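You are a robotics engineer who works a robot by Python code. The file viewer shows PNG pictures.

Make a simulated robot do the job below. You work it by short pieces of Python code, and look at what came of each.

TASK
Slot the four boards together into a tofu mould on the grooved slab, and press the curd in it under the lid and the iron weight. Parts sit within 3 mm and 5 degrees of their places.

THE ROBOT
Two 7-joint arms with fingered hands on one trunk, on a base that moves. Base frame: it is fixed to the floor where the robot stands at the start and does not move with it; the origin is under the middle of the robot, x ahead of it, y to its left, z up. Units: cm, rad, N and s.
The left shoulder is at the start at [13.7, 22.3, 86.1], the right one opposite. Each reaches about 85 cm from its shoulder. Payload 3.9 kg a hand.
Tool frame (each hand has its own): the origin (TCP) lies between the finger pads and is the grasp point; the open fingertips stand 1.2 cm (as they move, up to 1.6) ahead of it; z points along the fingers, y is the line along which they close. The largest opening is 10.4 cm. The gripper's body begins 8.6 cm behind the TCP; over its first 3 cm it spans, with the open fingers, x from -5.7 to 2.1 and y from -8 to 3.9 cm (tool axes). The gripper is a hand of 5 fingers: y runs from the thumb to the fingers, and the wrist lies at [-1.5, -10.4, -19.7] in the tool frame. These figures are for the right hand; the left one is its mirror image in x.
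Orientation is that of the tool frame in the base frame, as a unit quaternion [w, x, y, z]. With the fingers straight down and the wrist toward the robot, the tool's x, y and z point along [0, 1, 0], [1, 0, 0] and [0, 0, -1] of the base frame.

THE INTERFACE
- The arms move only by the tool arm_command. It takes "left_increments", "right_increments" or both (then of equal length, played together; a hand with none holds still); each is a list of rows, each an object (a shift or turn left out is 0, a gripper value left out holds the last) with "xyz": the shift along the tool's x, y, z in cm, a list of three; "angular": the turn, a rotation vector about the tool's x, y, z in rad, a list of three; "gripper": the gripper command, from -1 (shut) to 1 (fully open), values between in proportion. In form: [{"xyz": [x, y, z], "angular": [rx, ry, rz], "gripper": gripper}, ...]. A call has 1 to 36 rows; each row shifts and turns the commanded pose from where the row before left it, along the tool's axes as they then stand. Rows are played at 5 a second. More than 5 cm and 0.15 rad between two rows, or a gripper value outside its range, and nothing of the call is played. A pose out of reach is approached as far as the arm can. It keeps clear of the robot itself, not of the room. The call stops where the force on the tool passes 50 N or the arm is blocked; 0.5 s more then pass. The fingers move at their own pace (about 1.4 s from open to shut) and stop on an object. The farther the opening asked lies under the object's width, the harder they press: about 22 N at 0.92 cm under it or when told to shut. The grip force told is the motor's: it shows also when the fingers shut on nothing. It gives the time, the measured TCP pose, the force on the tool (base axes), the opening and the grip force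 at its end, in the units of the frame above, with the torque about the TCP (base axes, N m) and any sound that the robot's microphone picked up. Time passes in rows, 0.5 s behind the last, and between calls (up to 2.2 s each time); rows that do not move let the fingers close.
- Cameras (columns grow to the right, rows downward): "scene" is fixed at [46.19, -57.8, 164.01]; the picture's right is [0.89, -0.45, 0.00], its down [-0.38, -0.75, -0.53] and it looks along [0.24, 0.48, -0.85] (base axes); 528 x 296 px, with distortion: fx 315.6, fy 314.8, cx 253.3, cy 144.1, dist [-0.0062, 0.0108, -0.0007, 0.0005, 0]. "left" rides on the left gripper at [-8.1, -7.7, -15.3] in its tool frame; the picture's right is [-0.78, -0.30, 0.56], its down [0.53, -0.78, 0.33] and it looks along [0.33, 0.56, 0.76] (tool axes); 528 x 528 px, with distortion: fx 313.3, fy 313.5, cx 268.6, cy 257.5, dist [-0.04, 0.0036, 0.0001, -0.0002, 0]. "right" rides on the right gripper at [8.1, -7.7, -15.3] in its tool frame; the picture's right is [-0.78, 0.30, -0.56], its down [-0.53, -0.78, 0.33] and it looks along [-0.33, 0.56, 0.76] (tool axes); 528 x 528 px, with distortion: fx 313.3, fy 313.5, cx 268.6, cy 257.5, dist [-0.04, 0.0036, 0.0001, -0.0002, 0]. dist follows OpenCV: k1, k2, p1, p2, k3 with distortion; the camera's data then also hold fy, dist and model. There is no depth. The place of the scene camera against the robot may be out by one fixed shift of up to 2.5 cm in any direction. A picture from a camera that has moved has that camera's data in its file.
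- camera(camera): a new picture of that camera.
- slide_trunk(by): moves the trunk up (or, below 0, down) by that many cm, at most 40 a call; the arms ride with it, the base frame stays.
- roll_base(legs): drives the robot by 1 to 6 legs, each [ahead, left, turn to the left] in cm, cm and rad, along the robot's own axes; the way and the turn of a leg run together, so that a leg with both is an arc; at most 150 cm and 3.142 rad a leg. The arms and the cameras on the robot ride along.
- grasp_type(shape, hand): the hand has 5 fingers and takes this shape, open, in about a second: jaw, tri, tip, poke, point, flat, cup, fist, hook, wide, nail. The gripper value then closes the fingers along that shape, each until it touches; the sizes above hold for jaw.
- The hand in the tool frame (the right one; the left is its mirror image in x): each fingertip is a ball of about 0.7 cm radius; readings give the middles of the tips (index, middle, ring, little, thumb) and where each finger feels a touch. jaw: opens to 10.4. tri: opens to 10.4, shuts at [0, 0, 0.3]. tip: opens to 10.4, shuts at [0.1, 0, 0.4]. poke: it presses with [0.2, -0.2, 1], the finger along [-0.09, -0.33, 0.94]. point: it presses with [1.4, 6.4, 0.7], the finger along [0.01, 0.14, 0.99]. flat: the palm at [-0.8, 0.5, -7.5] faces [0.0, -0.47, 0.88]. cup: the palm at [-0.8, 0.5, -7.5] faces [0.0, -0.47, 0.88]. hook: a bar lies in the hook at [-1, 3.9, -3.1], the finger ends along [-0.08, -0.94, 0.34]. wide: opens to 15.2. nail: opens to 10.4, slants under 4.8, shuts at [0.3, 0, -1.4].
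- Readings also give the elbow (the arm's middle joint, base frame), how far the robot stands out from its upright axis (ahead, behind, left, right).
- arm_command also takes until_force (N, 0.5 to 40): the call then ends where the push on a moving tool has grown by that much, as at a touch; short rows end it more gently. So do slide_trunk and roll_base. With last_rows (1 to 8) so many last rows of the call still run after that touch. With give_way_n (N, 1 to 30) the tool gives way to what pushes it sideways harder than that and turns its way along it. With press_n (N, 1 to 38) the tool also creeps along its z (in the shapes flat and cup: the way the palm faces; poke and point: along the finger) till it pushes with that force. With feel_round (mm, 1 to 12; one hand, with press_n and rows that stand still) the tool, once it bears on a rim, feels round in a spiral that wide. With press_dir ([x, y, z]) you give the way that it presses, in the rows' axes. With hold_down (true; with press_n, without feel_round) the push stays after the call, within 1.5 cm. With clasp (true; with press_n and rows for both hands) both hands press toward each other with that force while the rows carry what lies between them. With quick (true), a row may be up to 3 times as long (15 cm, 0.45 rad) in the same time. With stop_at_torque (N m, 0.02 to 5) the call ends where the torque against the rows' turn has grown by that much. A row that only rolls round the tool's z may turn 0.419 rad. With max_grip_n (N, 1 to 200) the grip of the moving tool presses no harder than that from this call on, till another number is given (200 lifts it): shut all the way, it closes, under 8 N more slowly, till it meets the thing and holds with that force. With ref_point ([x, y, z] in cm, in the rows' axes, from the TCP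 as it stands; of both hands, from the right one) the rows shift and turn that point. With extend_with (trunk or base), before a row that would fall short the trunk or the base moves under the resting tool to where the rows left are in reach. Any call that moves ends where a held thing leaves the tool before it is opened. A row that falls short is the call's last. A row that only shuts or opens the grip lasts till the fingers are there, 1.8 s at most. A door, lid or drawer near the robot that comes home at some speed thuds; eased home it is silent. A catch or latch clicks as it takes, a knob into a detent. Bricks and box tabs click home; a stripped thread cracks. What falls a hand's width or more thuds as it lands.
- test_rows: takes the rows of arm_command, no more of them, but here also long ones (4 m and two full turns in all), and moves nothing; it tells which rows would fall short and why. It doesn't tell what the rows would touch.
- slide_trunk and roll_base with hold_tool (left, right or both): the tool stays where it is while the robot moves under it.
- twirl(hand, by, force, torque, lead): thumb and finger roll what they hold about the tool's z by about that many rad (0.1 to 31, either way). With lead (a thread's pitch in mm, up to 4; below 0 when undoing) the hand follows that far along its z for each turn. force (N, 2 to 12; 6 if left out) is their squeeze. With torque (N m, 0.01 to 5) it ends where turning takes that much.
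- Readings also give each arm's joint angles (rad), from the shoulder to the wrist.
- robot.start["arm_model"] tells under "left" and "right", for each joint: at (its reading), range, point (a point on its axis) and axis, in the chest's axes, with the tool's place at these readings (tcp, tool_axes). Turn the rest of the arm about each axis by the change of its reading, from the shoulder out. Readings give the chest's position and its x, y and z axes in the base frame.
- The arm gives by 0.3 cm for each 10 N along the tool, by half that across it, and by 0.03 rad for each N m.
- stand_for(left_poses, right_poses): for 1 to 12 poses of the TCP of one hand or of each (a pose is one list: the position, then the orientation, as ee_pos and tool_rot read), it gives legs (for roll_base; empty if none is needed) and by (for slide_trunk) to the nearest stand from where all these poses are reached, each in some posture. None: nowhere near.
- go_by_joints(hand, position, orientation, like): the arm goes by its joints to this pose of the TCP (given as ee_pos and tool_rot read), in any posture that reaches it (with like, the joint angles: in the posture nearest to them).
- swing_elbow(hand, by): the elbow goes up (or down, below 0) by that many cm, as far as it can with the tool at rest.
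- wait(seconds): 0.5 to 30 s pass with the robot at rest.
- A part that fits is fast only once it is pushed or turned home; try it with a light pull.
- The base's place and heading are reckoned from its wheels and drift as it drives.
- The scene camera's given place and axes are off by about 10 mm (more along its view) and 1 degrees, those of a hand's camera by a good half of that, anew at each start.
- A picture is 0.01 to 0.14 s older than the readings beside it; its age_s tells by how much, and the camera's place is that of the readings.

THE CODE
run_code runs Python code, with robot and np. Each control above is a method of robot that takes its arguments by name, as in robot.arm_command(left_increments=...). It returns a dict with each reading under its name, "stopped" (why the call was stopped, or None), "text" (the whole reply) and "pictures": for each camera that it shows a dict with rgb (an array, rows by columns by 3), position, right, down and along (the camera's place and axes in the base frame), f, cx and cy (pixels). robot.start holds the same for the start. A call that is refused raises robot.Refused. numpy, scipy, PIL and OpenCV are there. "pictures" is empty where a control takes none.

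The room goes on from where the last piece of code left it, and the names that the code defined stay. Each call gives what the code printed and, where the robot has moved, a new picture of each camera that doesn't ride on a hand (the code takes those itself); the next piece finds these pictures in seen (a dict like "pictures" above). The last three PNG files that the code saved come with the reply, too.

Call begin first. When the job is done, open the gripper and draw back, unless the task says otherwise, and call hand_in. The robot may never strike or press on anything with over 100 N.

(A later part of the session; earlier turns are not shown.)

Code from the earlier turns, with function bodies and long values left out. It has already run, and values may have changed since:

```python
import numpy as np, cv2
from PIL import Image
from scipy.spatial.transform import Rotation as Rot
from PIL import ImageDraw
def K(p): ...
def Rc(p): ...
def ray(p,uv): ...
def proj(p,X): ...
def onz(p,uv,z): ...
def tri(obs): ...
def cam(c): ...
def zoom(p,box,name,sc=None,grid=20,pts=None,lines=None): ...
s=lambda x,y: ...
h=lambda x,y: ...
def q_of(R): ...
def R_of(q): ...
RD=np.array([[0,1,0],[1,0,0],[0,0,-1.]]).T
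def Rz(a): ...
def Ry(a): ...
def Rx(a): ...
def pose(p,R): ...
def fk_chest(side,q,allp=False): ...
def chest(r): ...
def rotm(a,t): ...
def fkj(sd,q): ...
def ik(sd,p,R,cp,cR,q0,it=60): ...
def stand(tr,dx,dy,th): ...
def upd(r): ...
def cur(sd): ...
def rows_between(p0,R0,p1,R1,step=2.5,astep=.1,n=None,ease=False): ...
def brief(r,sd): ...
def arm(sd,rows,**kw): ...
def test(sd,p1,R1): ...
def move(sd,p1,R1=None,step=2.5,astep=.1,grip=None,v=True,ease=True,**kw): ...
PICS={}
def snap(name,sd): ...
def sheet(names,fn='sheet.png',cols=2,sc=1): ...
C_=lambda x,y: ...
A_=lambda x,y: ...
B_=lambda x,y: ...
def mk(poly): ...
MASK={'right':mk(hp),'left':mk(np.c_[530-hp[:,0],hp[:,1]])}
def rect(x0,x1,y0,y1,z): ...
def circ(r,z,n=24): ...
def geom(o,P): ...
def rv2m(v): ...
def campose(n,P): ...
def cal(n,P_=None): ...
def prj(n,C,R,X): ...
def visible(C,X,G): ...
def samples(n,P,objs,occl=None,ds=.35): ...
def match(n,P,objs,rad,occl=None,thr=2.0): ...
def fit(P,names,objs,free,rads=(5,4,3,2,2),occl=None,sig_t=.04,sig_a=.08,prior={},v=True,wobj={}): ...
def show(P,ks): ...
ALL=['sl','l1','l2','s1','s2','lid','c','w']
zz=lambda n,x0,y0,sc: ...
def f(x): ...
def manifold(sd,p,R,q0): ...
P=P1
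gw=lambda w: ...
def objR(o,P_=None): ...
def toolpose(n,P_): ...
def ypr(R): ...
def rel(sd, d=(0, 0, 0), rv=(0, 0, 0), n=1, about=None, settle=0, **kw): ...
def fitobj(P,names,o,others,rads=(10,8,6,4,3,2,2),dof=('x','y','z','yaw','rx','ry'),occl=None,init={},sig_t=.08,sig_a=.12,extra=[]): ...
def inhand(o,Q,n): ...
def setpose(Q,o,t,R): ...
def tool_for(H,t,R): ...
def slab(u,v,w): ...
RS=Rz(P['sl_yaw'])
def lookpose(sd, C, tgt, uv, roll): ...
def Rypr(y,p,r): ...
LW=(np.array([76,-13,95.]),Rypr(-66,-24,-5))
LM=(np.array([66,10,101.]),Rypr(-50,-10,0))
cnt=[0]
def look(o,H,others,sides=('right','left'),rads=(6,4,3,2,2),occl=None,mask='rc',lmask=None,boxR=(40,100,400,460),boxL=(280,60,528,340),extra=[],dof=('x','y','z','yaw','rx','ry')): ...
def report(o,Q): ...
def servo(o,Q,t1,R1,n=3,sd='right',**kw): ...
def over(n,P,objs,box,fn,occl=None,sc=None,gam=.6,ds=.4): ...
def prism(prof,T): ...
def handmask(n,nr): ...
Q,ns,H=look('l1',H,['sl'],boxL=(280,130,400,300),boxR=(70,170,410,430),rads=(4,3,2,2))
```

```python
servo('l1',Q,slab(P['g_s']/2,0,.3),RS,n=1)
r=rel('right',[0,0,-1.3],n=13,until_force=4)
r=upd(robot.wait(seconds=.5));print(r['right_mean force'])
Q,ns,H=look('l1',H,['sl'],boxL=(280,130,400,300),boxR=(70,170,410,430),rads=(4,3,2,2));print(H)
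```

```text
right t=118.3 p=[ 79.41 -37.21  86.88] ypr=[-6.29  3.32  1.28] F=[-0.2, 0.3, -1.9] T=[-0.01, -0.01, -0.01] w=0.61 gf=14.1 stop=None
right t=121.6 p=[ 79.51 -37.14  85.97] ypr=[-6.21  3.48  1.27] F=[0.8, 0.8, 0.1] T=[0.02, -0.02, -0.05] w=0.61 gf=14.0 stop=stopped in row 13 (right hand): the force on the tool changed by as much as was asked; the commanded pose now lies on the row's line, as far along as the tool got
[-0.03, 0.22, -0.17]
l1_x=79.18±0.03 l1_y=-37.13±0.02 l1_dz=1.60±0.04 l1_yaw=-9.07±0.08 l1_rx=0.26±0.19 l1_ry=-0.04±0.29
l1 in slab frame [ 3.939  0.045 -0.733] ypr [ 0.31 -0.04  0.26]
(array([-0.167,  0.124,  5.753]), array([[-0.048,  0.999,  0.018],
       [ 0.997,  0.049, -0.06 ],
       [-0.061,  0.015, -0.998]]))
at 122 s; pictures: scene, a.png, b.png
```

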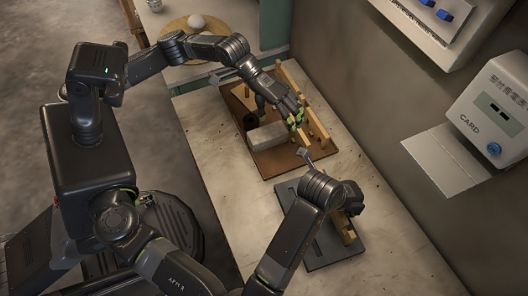

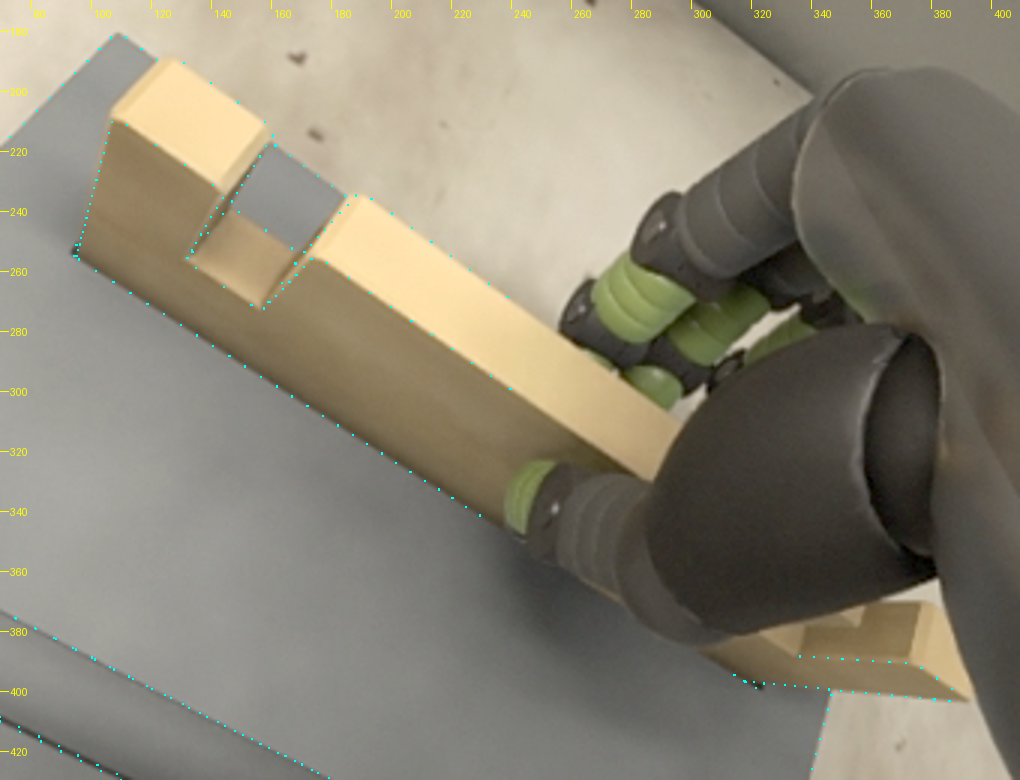

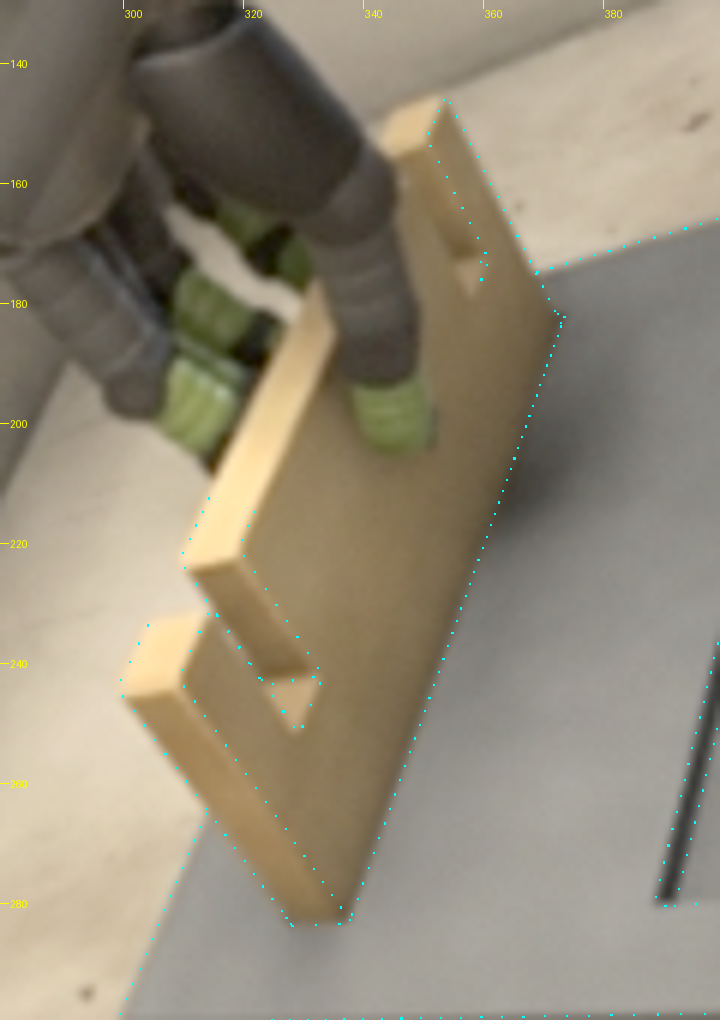

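```python
def release(w0,w1=4,n=6):
    r=arm('right',[{'gripper':gw(w)} for w in np.linspace(w0,w1,n)]+[{}]);print(brief(r,'right'),r.get('right_touch'));return r
release(1.2,4)
rel('right',[0,0,5],n=5)
def check(objs,Q,others=['sl'],sides=('right','left'),boxR=(40,100,410,460),boxL=(260,100,470,330),mask='rc',occl=None,dofs=('x','y','z','yaw','rx','ry'),rads=(4,3,2,2),ns=None):
    if ns is None:
        ns=[]
        for sd in sides:
            cnt[0]+=1;n=sd[0].upper()+'v%d'%cnt[0];p=snap(n,sd);p['skip']=True;ns.append(n)
            if sd=='right': p['mask']=MASK[mask]
            else: p['mask']=np.maximum(MASK['left'],handmask(n,ns[0]))
    fr=[(o+('_dz' if o+'_dz' in Q else '_z')) if k=='z' else o+'_'+k for o in objs for k in dofs if k=='z' or o+'_'+k in Q]
    Q=fit(Q,ns,objs+others,fr,rads=rads,occl=occl,sig_t=.08,sig_a=.12,v=False)
    for o in objs: report(o,Q)
    for n,b,fn in zip(ns,(boxR,boxL),('a.png','b.png')): over(n,Q,objs+others,b,fn,occl=occl)
    return Q,ns
P,ns=check(['l1'],Q)
```

```text
right t=125.3 p=[ 79.5  -37.16  85.98] ypr=[-6.21  3.48  1.27] F=[-0.2, 1.7, -0.1] T=[0.06, 0.0, -0.02] w=3.79 gf=0.0 stop=None None
right t=126.8 p=[ 79.27 -37.19  90.87] ypr=[-6.21  3.48  1.27] F=[-0.2, -1.2, 0.3] T=[0.01, 0.0, 0.01] w=3.79 gf=0.1 stop=None
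l1 in slab frame [ 3.934  0.082 -0.728] ypr [0.33 0.02 0.43]
at 127 s; pictures: scene, a.png, b.png
```

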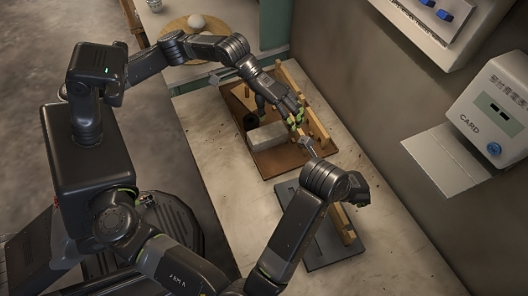

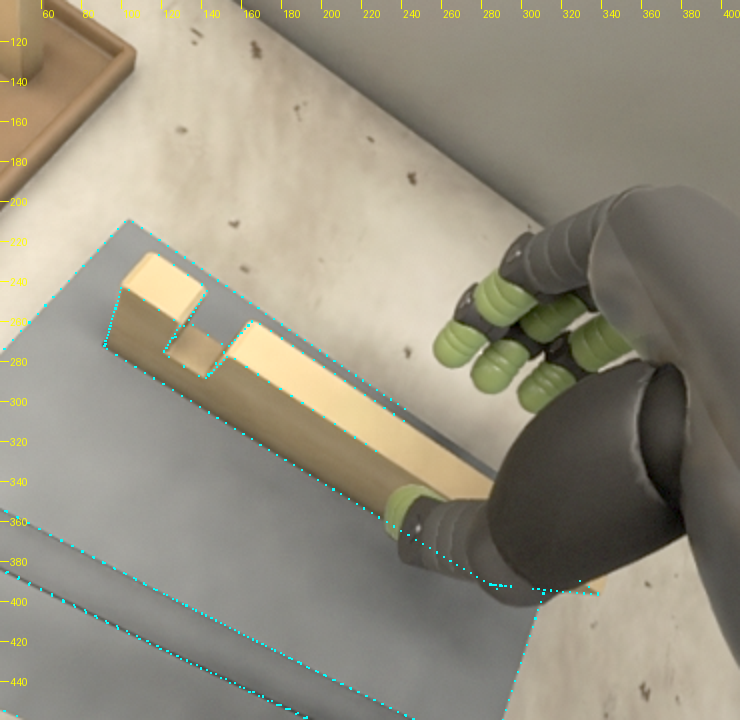

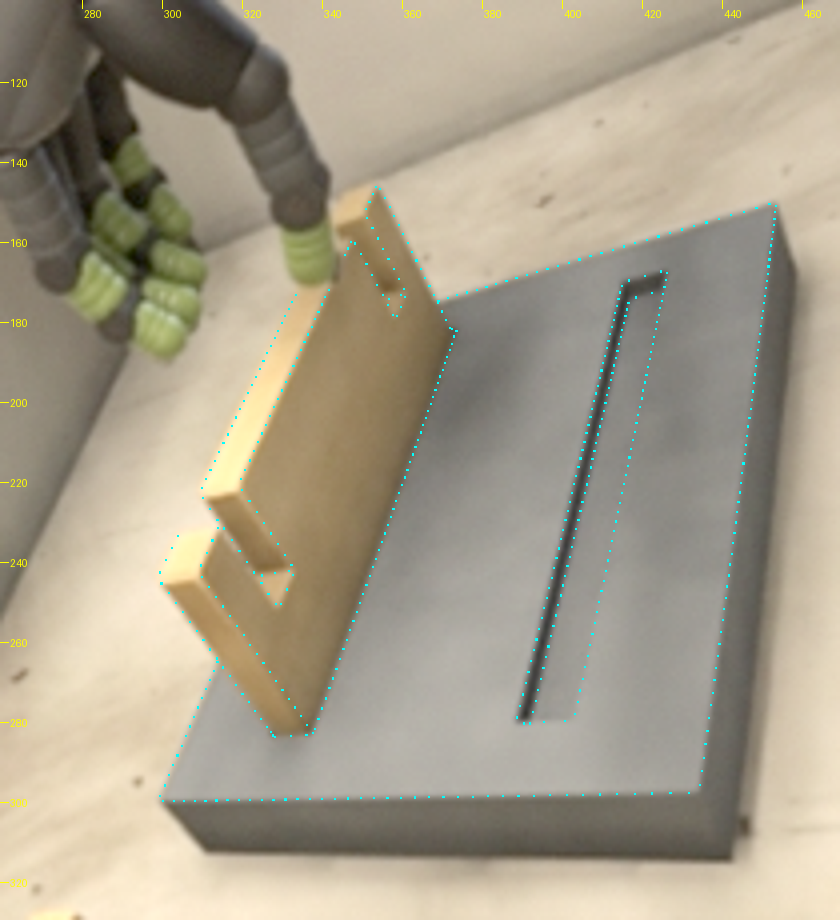

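```python
LP=(np.array([58,28,105.]),Rz(-35)@RD)
def park():
    move('left',*LM,step=3.5,v=False);move('left',*LP,step=3.5)
def watch(LW_=None):
    move('left',*LM,step=3.5,v=False);move('left',*(LW_ or LW),step=3)
park()
Rg=Rz(P['l2_yaw'])@RD
pg=np.array([P['l2_x'],P['l2_y'],84.3])-Rg[:,1]*(-.2)
move('right',[79,-35,94],Rg,v=False)
print(test('right',pg+[0,0,6],Rg))
move('right',[86,0,92],Rg,step=3,v=False)
move('right',pg+[0,0,5],Rg,grip=gw(4))
r=move('right',pg,Rg,step=1.2,until_force=5);print(r['right_joint angles'])
p=snap('G4','right');p['mask']=MASK['rc'];p['skip']=True
Q=fit(P,['G4'],['l2','lid'],[],rads=(4,3,2),occl=ALL,sig_t=.1,sig_a=.15,v=False)
tp,tR=toolpose('G4',Q);print(tp,ypr(tR),pg)
over('G4',Q,ALL,(0,0,528,528),'a.png',sc=2)
```

```text
left t=132.4 p=[ 58.04  27.82 105.01] ypr=[-34.97  -0.1   -0.05] F=[-0.2, 0.4, -0.2] T=[-0.04, -0.01, 0.0] w=10.37 gf=0.1 stop=None err [-0.04  0.18 -0.01]
every row is in reach
right fingertips at the last pose, as now bent (base frame): [[95.2, 7.3, 89.9], [95.1, 5.6, 89.9], [95.0, 3.9, 90.3], [95.1, 2.5, 91.5], [89.8, 7.2, 89.9]]
right t=140.0 p=[92.81  6.96 89.45] ypr=[-4.94  0.09  0.24] F=[-0.2, 0.4, -0.8] T=[0.0, 0.0, 0.05] w=3.79 gf=0.0 stop=None err [-0.15  0.01 -0.15]
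right t=142.8 p=[92.55  7.06 84.09] ypr=[-5.27  0.01  0.16] F=[-0.3, 0.5, 0.6] T=[-0.02, 0.04, 0.01] w=3.79 gf=0.0 stop=None err [ 0.11 -0.09  0.21]
[2.04, -0.089, -1.398, 0.782, 1.019, -1.393, 0.963]
[92.47   7.071 84.084] [-5.2   0.18  0.15] [92.655  6.973 84.3  ]
at 143 s; pictures: scene, a.png
```

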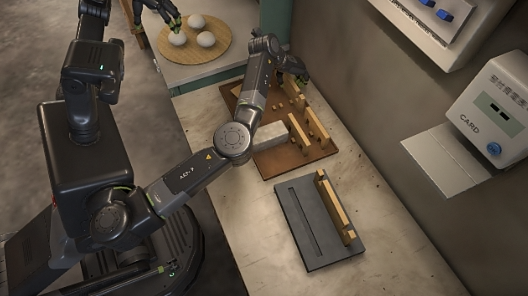

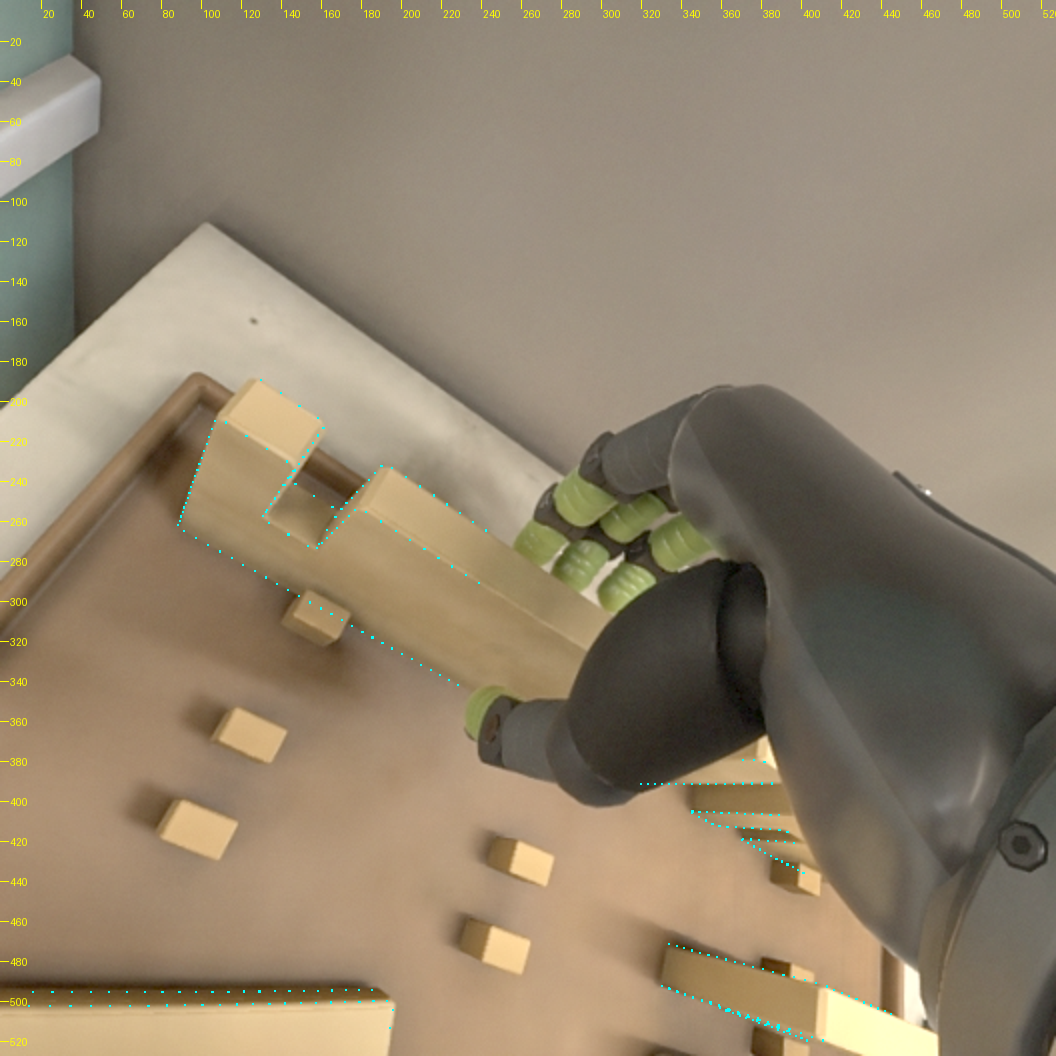

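```python
rel('right',pg-tp)
r=arm('right',[{'gripper':-1}],max_grip_n=14);r=arm('right',[{},{}]);print(brief(r,'right'),r.get('right_touch'))
r=rel('right',[0,0,2.4],n=6,settle=2);print(r['right_fingertips'],r.get('right_touch'),r.get('right_mean force'))
Q,ns,H=look('l2',H,['lid'],sides=('right',),rads=(8,6,4,3,2,2),occl=ALL);print(H)
```

```text
right t=143.3 p=[92.81  6.91 84.41] ypr=[-5.27  0.01  0.16] F=[-0.2, -0.2, -0.6] T=[0.01, 0.01, 0.0] w=3.79 gf=0.1 stop=None
right t=145.4 p=[92.7   6.92 84.54] ypr=[-4.78  0.25  0.07] F=[0.1, 0.8, -0.1] T=[0.01, -0.02, 0.14] w=0.71 gf=14.6 stop=None [[0.57, 0.24, 0.43], [-1.1, 0.15, 0.36], [-2.79, 0.23, 0.09], [-4.3, 0.22, -1.24], [0.01, -1.1, 0.37]]
right t=147.1 p=[92.76  6.81 86.89] ypr=[-5.27  0.08  0.08] F=[-0.5, -0.2, -0.9] T=[0.02, -0.01, 0.0] w=0.71 gf=13.7 stop=None
[[0.6, 0.87, 0.39], [-1.07, 0.79, 0.4], [-2.79, 0.6, 0.0], [-4.21, 0.44, -1.27], [0.09, -1.64, 0.35]] [[0.61, 0.44, 0.43], [-1.09, 0.15, 0.4], [-2.73, 0.1, 0.02], None, [-0.02, -1.15, 0.33]] [-0.03, -0.23, -1.22]
l2_x=92.39±0.02 l2_y=6.78±0.06 l2_dz=2.32±0.09 l2_yaw=-9.89±0.15 l2_rx=-1.14±0.23 l2_ry=-0.16±0.17
l2 in slab frame [ 9.811 45.524 -0.012] ypr [-0.5  -0.16 -1.14]
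(array([-0.113, -0.24 ,  5.854]), array([[-0.082,  0.996,  0.024],
       [ 0.997,  0.082, -0.004],
       [-0.006,  0.023, -1.   ]]))
at 147 s; pictures: scene, a.png
```

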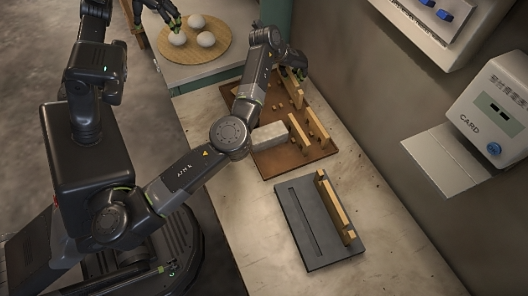

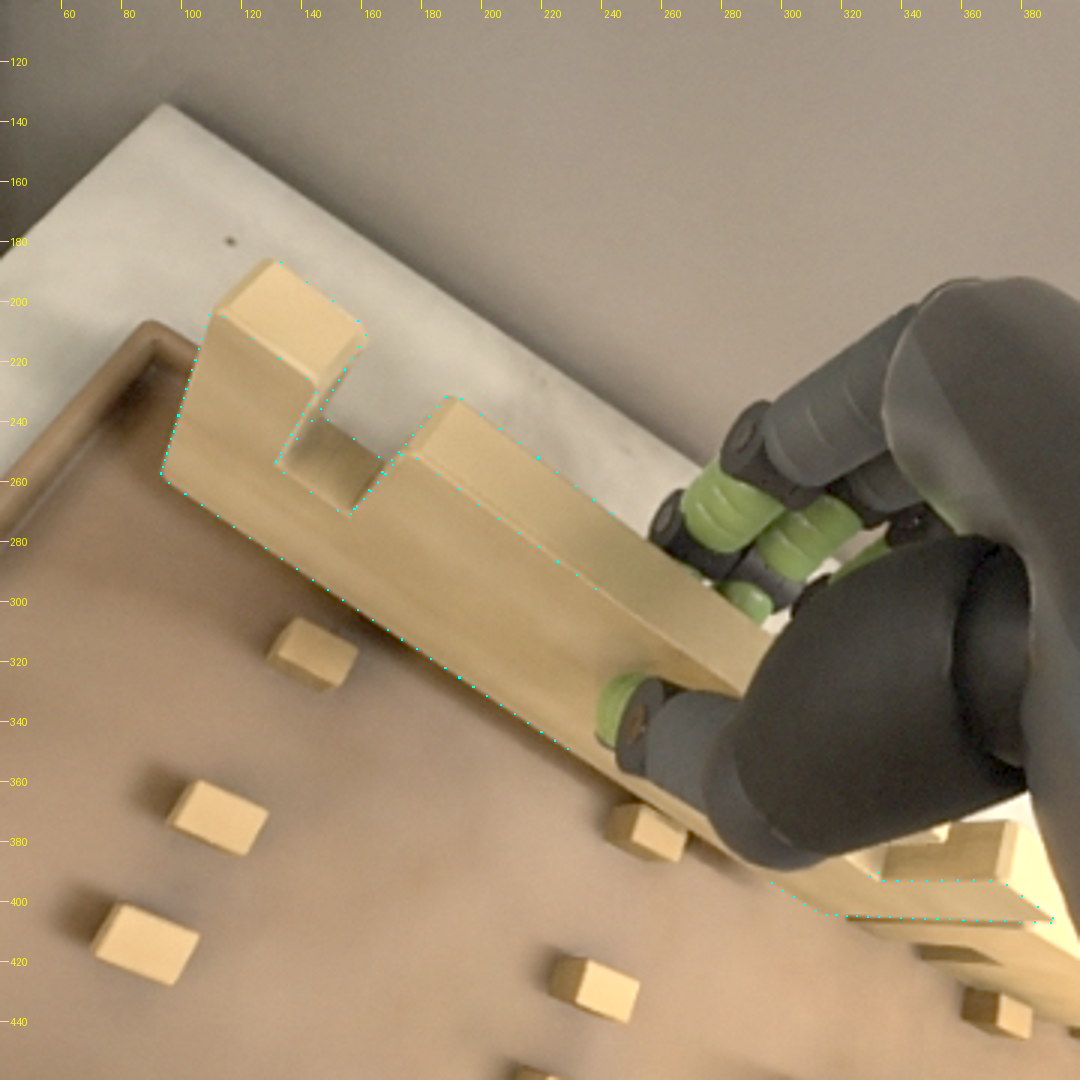

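```python
tp,tR=cur('right')
move('right',tp+[0,.3,2],tR,step=1.5,v=False)
move('right',[88,7.5,95.5],tR,step=1.5)
p1,R1=tool_for(H,slab(-P['g_s']/2,0,8.7),RS)
print(test('right',p1,R1))
move('right',p1,R1,step=2.5)
p1,R1=tool_for(H,slab(-P['g_s']/2,0,1.5),RS)
r=move('right',p1,R1,step=1.2);print(r['right_fingertips'],r.get('right_touch'),r['right_elbow'])
LW=(np.array([75,-11,95.]),Rypr(-70,-22,-5))
watch()
Q,ns,H=look('l2',H,['sl','l1'],boxL=(260,80,470,330),boxR=(70,170,410,430));print(H)
```

```text
right t=150.7 p=[87.82  7.56 95.32] ypr=[-5.27  0.09  0.24] F=[-0.8, -0.8, -1.3] T=[0.04, 0.01, -0.02] w=0.6 gf=14.0 stop=None err [ 0.18 -0.06  0.18]
every row is in reach
right fingertips at the last pose, as now bent (base frame): [[72.7, -35.6, 95.5], [72.6, -37.3, 95.4], [72.3, -38.9, 95.8], [72.1, -40.4, 97.0], [70.3, -36.0, 95.5]]
right t=156.3 p=[ 71.88 -36.13  95.84] ypr=[-4.78  0.37  1.12] F=[0.0, 0.3, -1.5] T=[-0.01, 0.02, -0.01] w=0.59 gf=14.4 stop=None err [-0.19  0.19 -0.37]
right t=158.7 p=[ 71.71 -36.05  88.34] ypr=[-4.45  0.3   1.53] F=[0.0, -0.2, -0.8] T=[0.01, 0.03, 0.05] w=0.53 gf=13.9 stop=None err [-0.02  0.11 -0.07]
[[0.67, 0.8, 0.54], [-1.07, 0.79, 0.4], [-2.81, 0.6, 0.05], [-4.36, 0.49, -1.14], [0.0, -1.61, 0.3]] [[0.66, 0.4, 0.46], [-1.05, 0.16, 0.47], [-2.66, 0.14, 0.11], [-4.19, 0.06, -1.25], [-0.02, -1.14, 0.28]] [37.48, -52.05, 95.92]
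left t=164.0 p=[ 75.04 -11.08  95.06] ypr=[-70.02 -22.12  -4.89] F=[0.0, 0.2, 1.1] T=[0.02, 0.01, 0.0] w=10.37 gf=0.0 stop=None err [-0.04  0.08 -0.06]
l2_x=71.44±0.01 l2_y=-36.05±0.02 l2_dz=3.73±0.03 l2_yaw=-8.77±0.08 l2_rx=-0.62±0.18 l2_ry=-0.12±0.13
l2 in slab frame [-3.871 -0.158  1.398] ypr [ 0.62 -0.12 -0.62]
(array([-0.295, -0.23 ,  5.901]), array([[-0.074,  0.997,  0.037],
       [ 0.997,  0.075, -0.006],
       [-0.008,  0.037, -0.999]]))
at 164 s; pictures: scene, a.png, b.png
```

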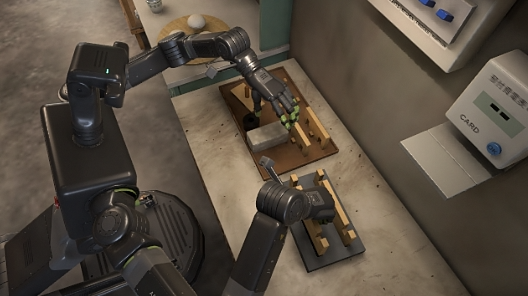

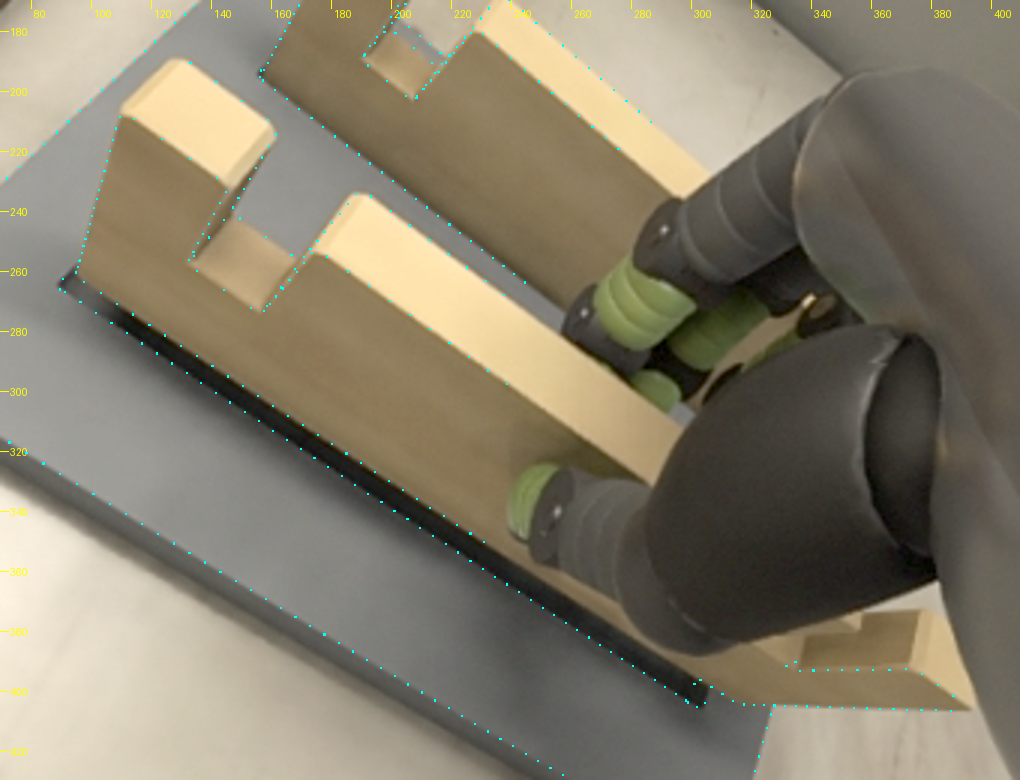

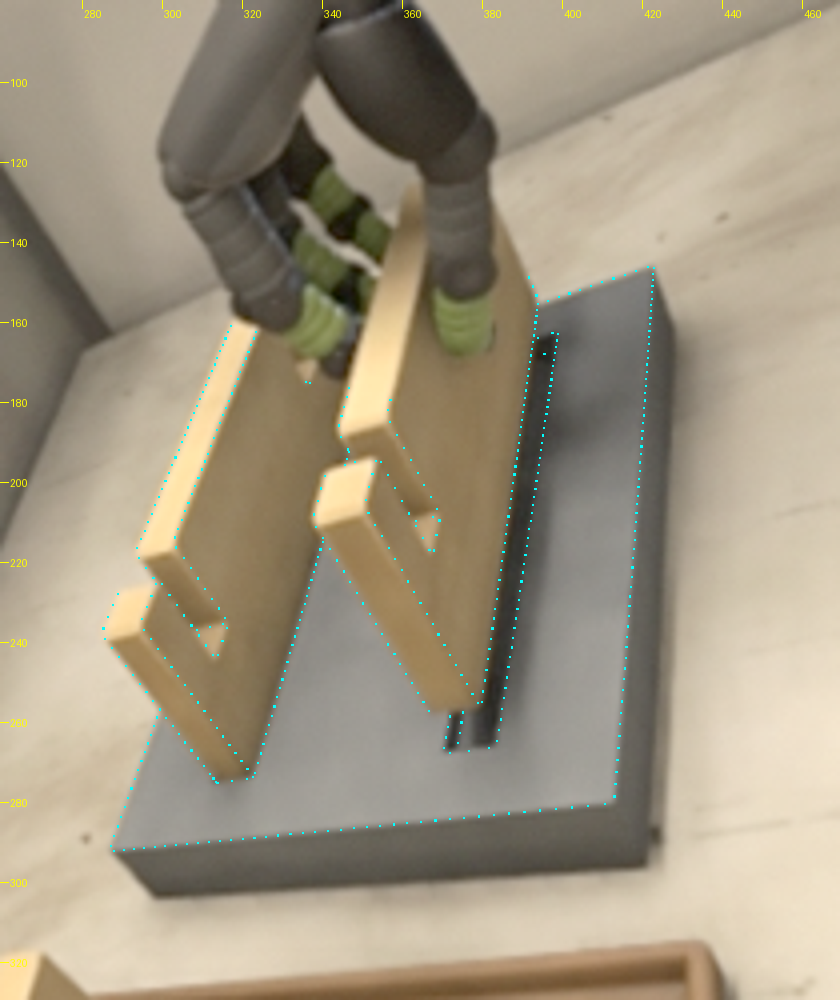

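```python
servo('l2',Q,slab(-P['g_s']/2,0.05,.35),RS@Rx(.3),n=4)
Q,ns,H=look('l2',H,['sl','l1'],boxL=(260,80,470,330),boxR=(70,170,410,430));print(H)
```

```text
right t=165.4 p=[ 71.86 -35.87  87.1 ] ypr=[-4.95 -0.05  2.6 ] F=[-0.1, -0.7, -1.1] T=[0.03, -0.01, -0.02] w=0.53 gf=14.0 stop=None
l2_x=71.60±0.02 l2_y=-35.83±0.02 l2_dz=2.65±0.03 l2_yaw=-9.13±0.08 l2_rx=0.55±0.19 l2_ry=-0.31±0.13
l2 in slab frame [-3.754  0.087  0.317] ypr [ 0.26 -0.31  0.55]
(array([-0.287, -0.23 ,  5.903]), array([[-0.074,  0.997,  0.035],
       [ 0.997,  0.074, -0.006],
       [-0.009,  0.035, -0.999]]))
at 165 s; pictures: scene, a.png, b.png
```

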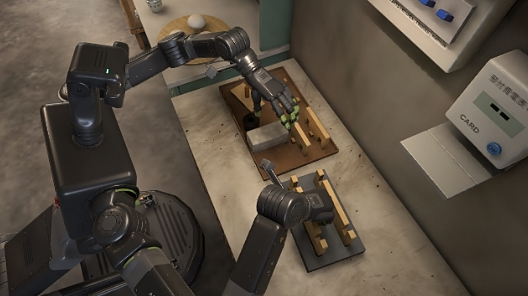

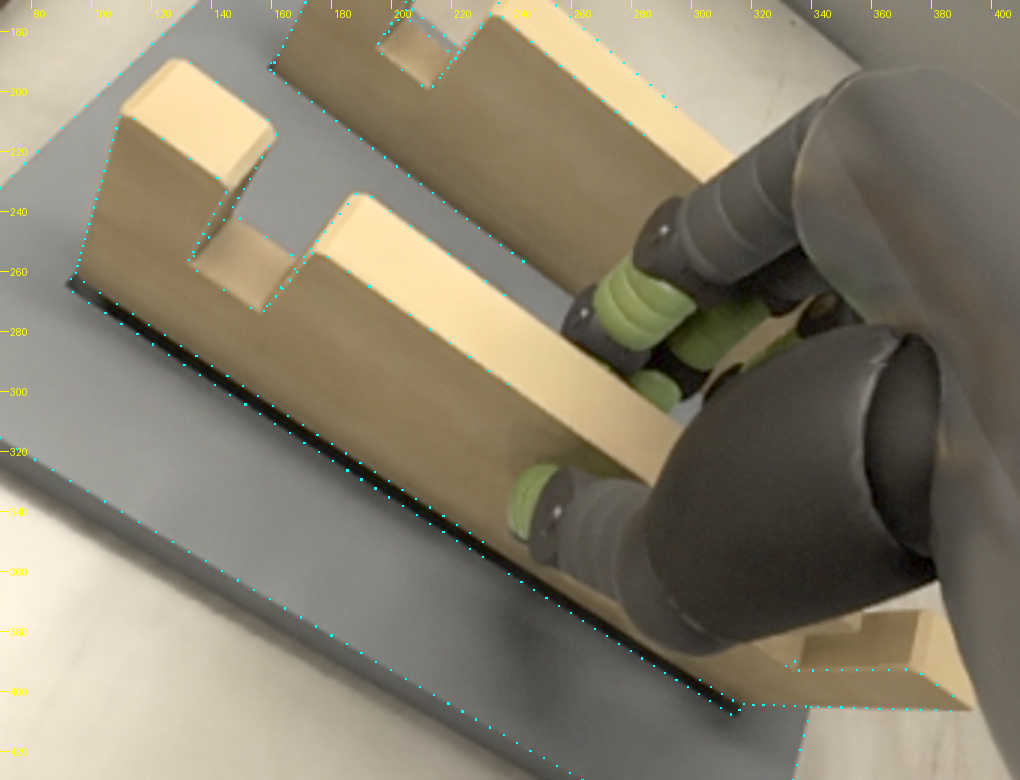

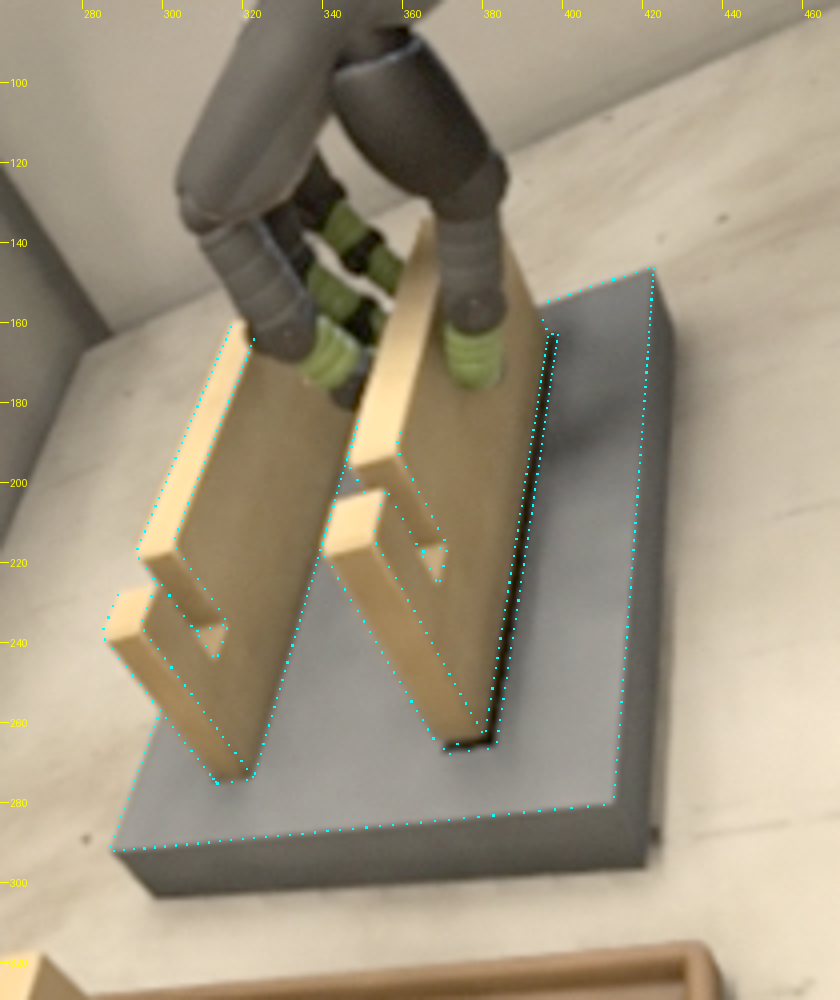

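```python
servo('l2',Q,slab(-P['g_s']/2+.02,0.05,.25),RS@Rz(.1)@Rx(.4),n=2)
Q,ns,H=look('l2',H,['sl','l1'],boxL=(260,80,470,330),boxR=(70,170,410,430))
def insl(o,Q):
    _,_,R,t=geom(o,Q);_,_,Rs,ts=geom('sl',Q);return Rs.T@(t-ts),Rot.from_matrix(Rs.T@R).as_euler('ZYX',degrees=True)
t,e=insl('l2',Q)
if abs(t[0]+3.91)<.07 and abs(e[0])<.4:
    r=rel('right',[0,0,-1.3],n=13,until_force=4)
    r=upd(robot.wait(seconds=.5));print(r['right_mean force'])
    Q,ns,H=look('l2',H,['sl','l1'],boxL=(260,80,470,330),boxR=(70,170,410,430))
```

```text
right t=166.2 p=[ 71.7  -35.98  86.92] ypr=[-5.02  0.43  2.42] F=[0.2, 0.0, -1.7] T=[0.03, 0.0, 0.02] w=0.53 gf=14.6 stop=None
l2_x=71.41±0.03 l2_y=-35.92±0.02 l2_dz=2.53±0.04 l2_yaw=-9.46±0.09 l2_rx=0.31±0.20 l2_ry=0.13±0.27
l2 in slab frame [-3.927 -0.032  0.193] ypr [-0.07  0.13  0.31]
right t=169.7 p=[ 71.78 -35.87  86.02] ypr=[-5.02  0.43  2.42] F=[0.2, 0.3, -0.6] T=[-0.03, 0.01, -0.01] w=0.55 gf=13.3 stop=stopped in row 13 (right hand): the force on the tool changed by as much as was asked; the commanded pose now lies on the row's line, as far along as the tool got
[0.56, -0.31, 0.64]
l2_x=71.44±0.03 l2_y=-35.84±0.02 l2_dz=1.62±0.04 l2_yaw=-9.12±0.09 l2_rx=0.08±0.21 l2_ry=-0.58±0.29
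l2 in slab frame [-3.91   0.051 -0.708] ypr [ 0.26 -0.58  0.08]
at 170 s; pictures: scene, a.png, b.png
```

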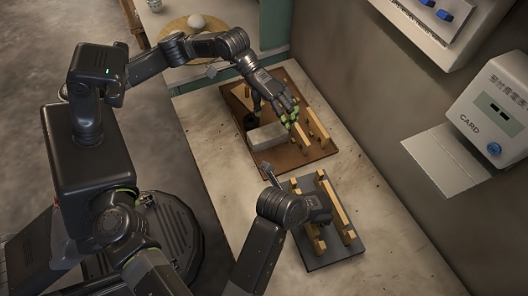

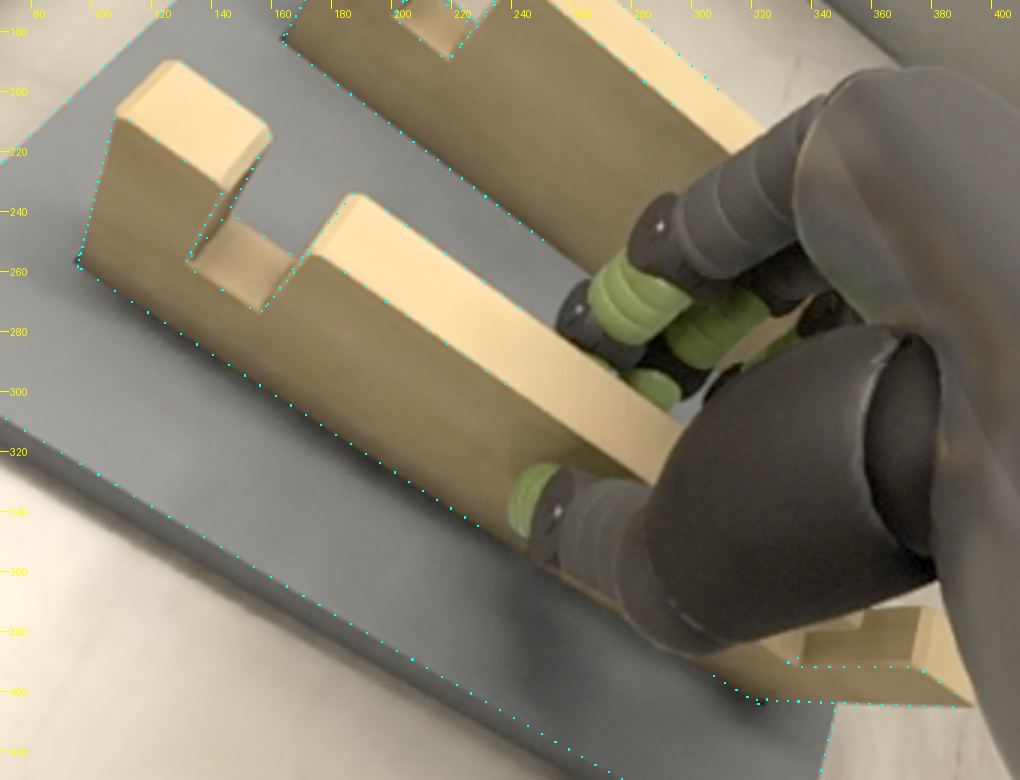

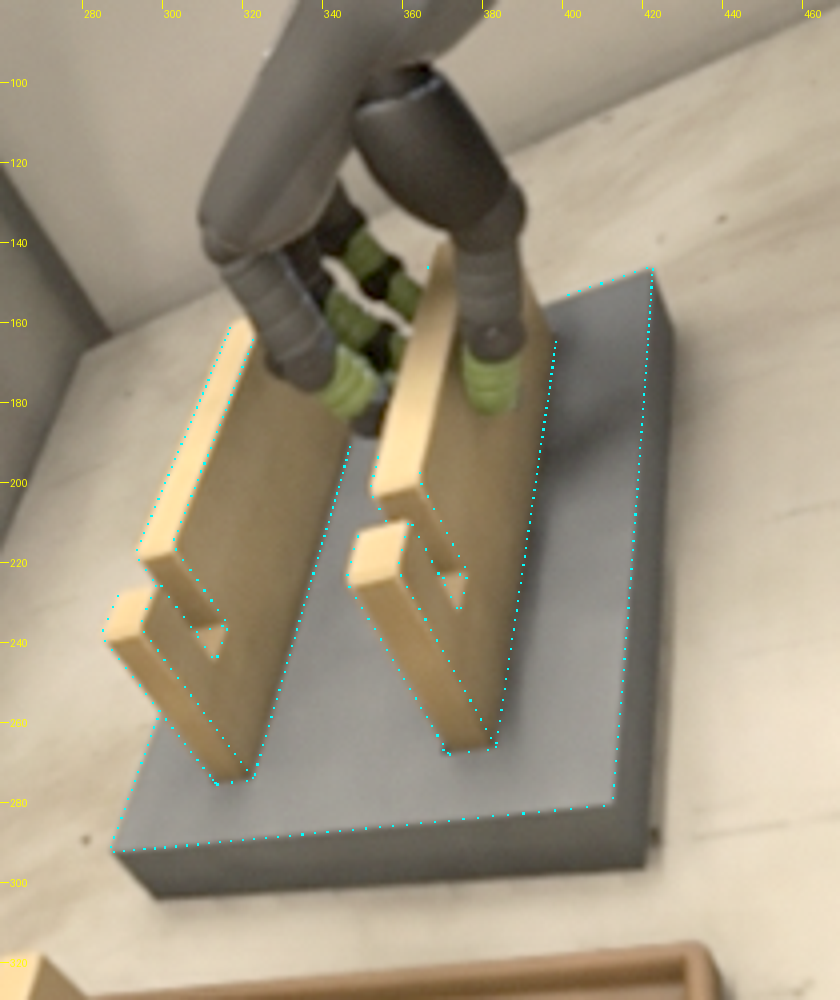

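```python
release(1.2,3.6)
rel('right',[0,0,5],n=5)
move('right',[70,-42,95],Rz(10)@RD)
P,ns=check(['l1','l2'],Q,boxR=(0,60,380,440))
```

```text
right t=173.2 p=[ 71.69 -35.88  86.  ] ypr=[-5.1   0.35  2.5 ] F=[-0.3, 0.8, 0.9] T=[-0.04, 0.0, 0.03] w=3.66 gf=0.0 stop=None None
right t=174.5 p=[ 71.63 -35.81  91.05] ypr=[-5.02  0.44  2.58] F=[-0.1, 0.5, 0.4] T=[0.01, 0.01, -0.02] w=3.66 gf=0.0 stop=None
right t=176.3 p=[ 70.   -42.08  95.01] ypr=[10.07 -0.05 -0.41] F=[-0.7, 1.3, 0.1] T=[-0.01, 0.0, 0.02] w=3.66 gf=0.1 stop=None err [ 0.    0.08 -0.01]
l1 in slab frame [ 3.939  0.052 -0.725] ypr [0.3  0.05 0.26]
l2 in slab frame [-3.914  0.05  -0.71 ] ypr [0.31 0.08 0.22]
at 176 s; pictures: scene, a.png, b.png
```

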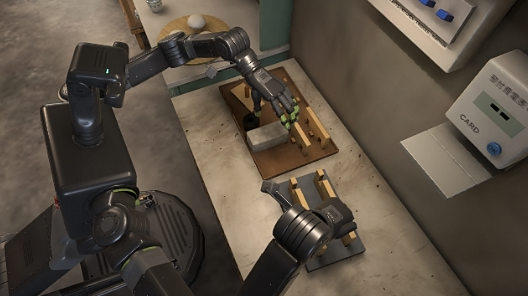

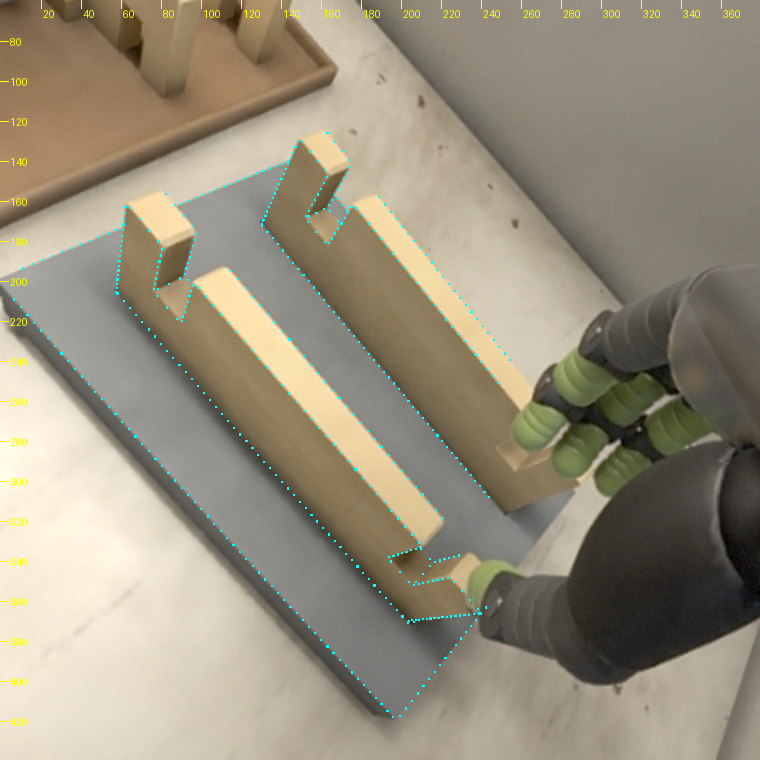

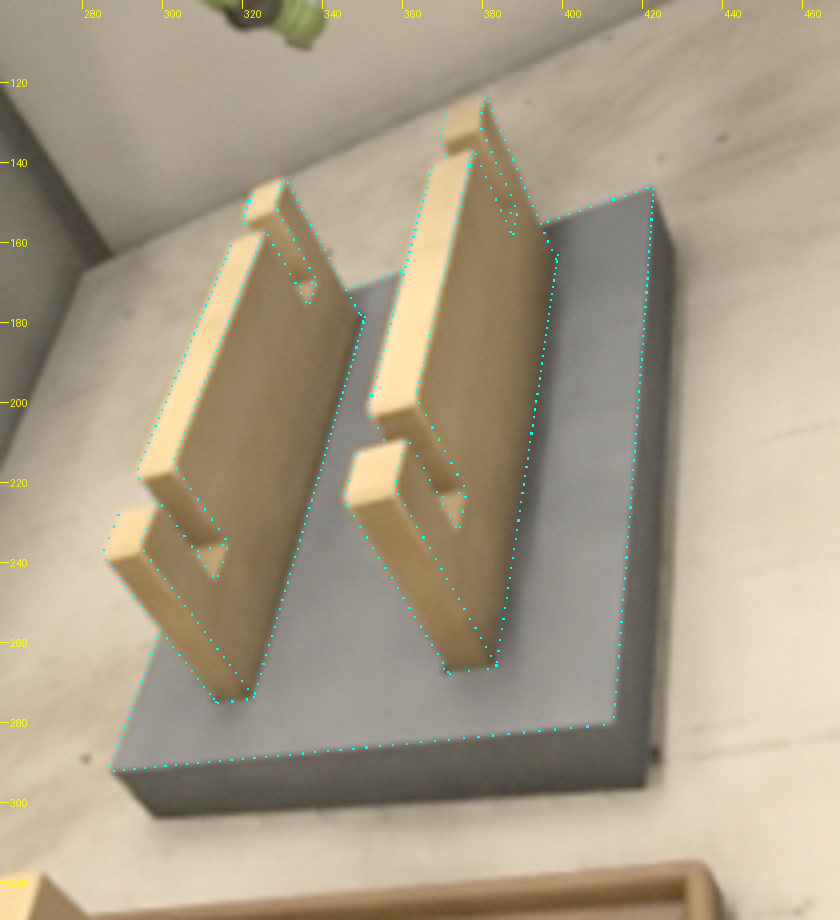

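```python
park()
r=upd(robot.grasp_type(shape='tri',hand='right'))
Rg=Rz(P['s1_yaw'])@RD
pg=np.array([P['s1_x'],P['s1_y'],83.9])+Rg[:,0]*(-.35)+Rg[:,1]*.1
move('right',[80,-20,95],Rg,grip=gw(3.0),v=False)
move('right',pg+[0,0,4],Rg)
def reg(objs,mask='rc',occl=ALL,fn='a.png',box=(0,0,528,528)):
    cnt[0]+=1;n='Rg%d'%cnt[0];p=snap(n,'right');p['mask']=MASK[mask];p['skip']=True
    Q=fit(P,[n],objs,[],rads=(4,3,2),occl=occl,sig_t=.1,sig_a=.15,v=False)
    tp,tR=toolpose(n,Q);print('tool',tp,ypr(tR));over(n,Q,objs,box,fn,occl=occl,gam=.8);return tp,tR
tp,tR=reg(['s1','s2','lid','w','c'])
r=rel('right',pg-tp,Rot.from_matrix(Rg@tR.T).as_rotvec(degrees=True),n=8,until_force=3);print(r['right_fingertips'],r.get('right_touch'))
tp,tR=reg(['s1','s2','lid','w','c'],fn='b.png');print(pg)
```

```text
left t=181.9 p=[ 58.16  27.84 104.85] ypr=[-35.08   0.1    0.05] F=[-0.5, 0.6, -0.2] T=[0.02, 0.01, -0.03] w=10.37 gf=0.1 stop=None err [-0.16  0.16  0.15]
right t=188.6 p=[ 84.26 -12.34  87.68] ypr=[-4.94  0.06 -0.41] F=[-0.3, -0.6, -0.7] T=[0.01, 0.02, 0.01] w=3.05 gf=0.0 stop=None err [0.12 0.08 0.22]
tool [ 84.292 -12.136  87.753] [-4.92  0.12 -0.37]
right t=190.6 p=[ 84.45 -12.35  83.79] ypr=[-4.78 -0.08  0.08] F=[0.1, 0.4, 0.0] T=[0.01, 0.0, -0.02] w=3.05 gf=0.1 stop=None
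[[0.92, 2.14, 0.4], [-0.89, 2.18, 0.39], [-2.48, -0.69, -5.5], [-3.68, -0.76, -6.09], [0.01, -2.35, 0.27]] None
tool [ 84.446 -12.155  83.871] [-4.81  0.04  0.14]
[ 84.378 -12.26   83.9  ]
at 191 s; pictures: scene, a.png, b.png
```

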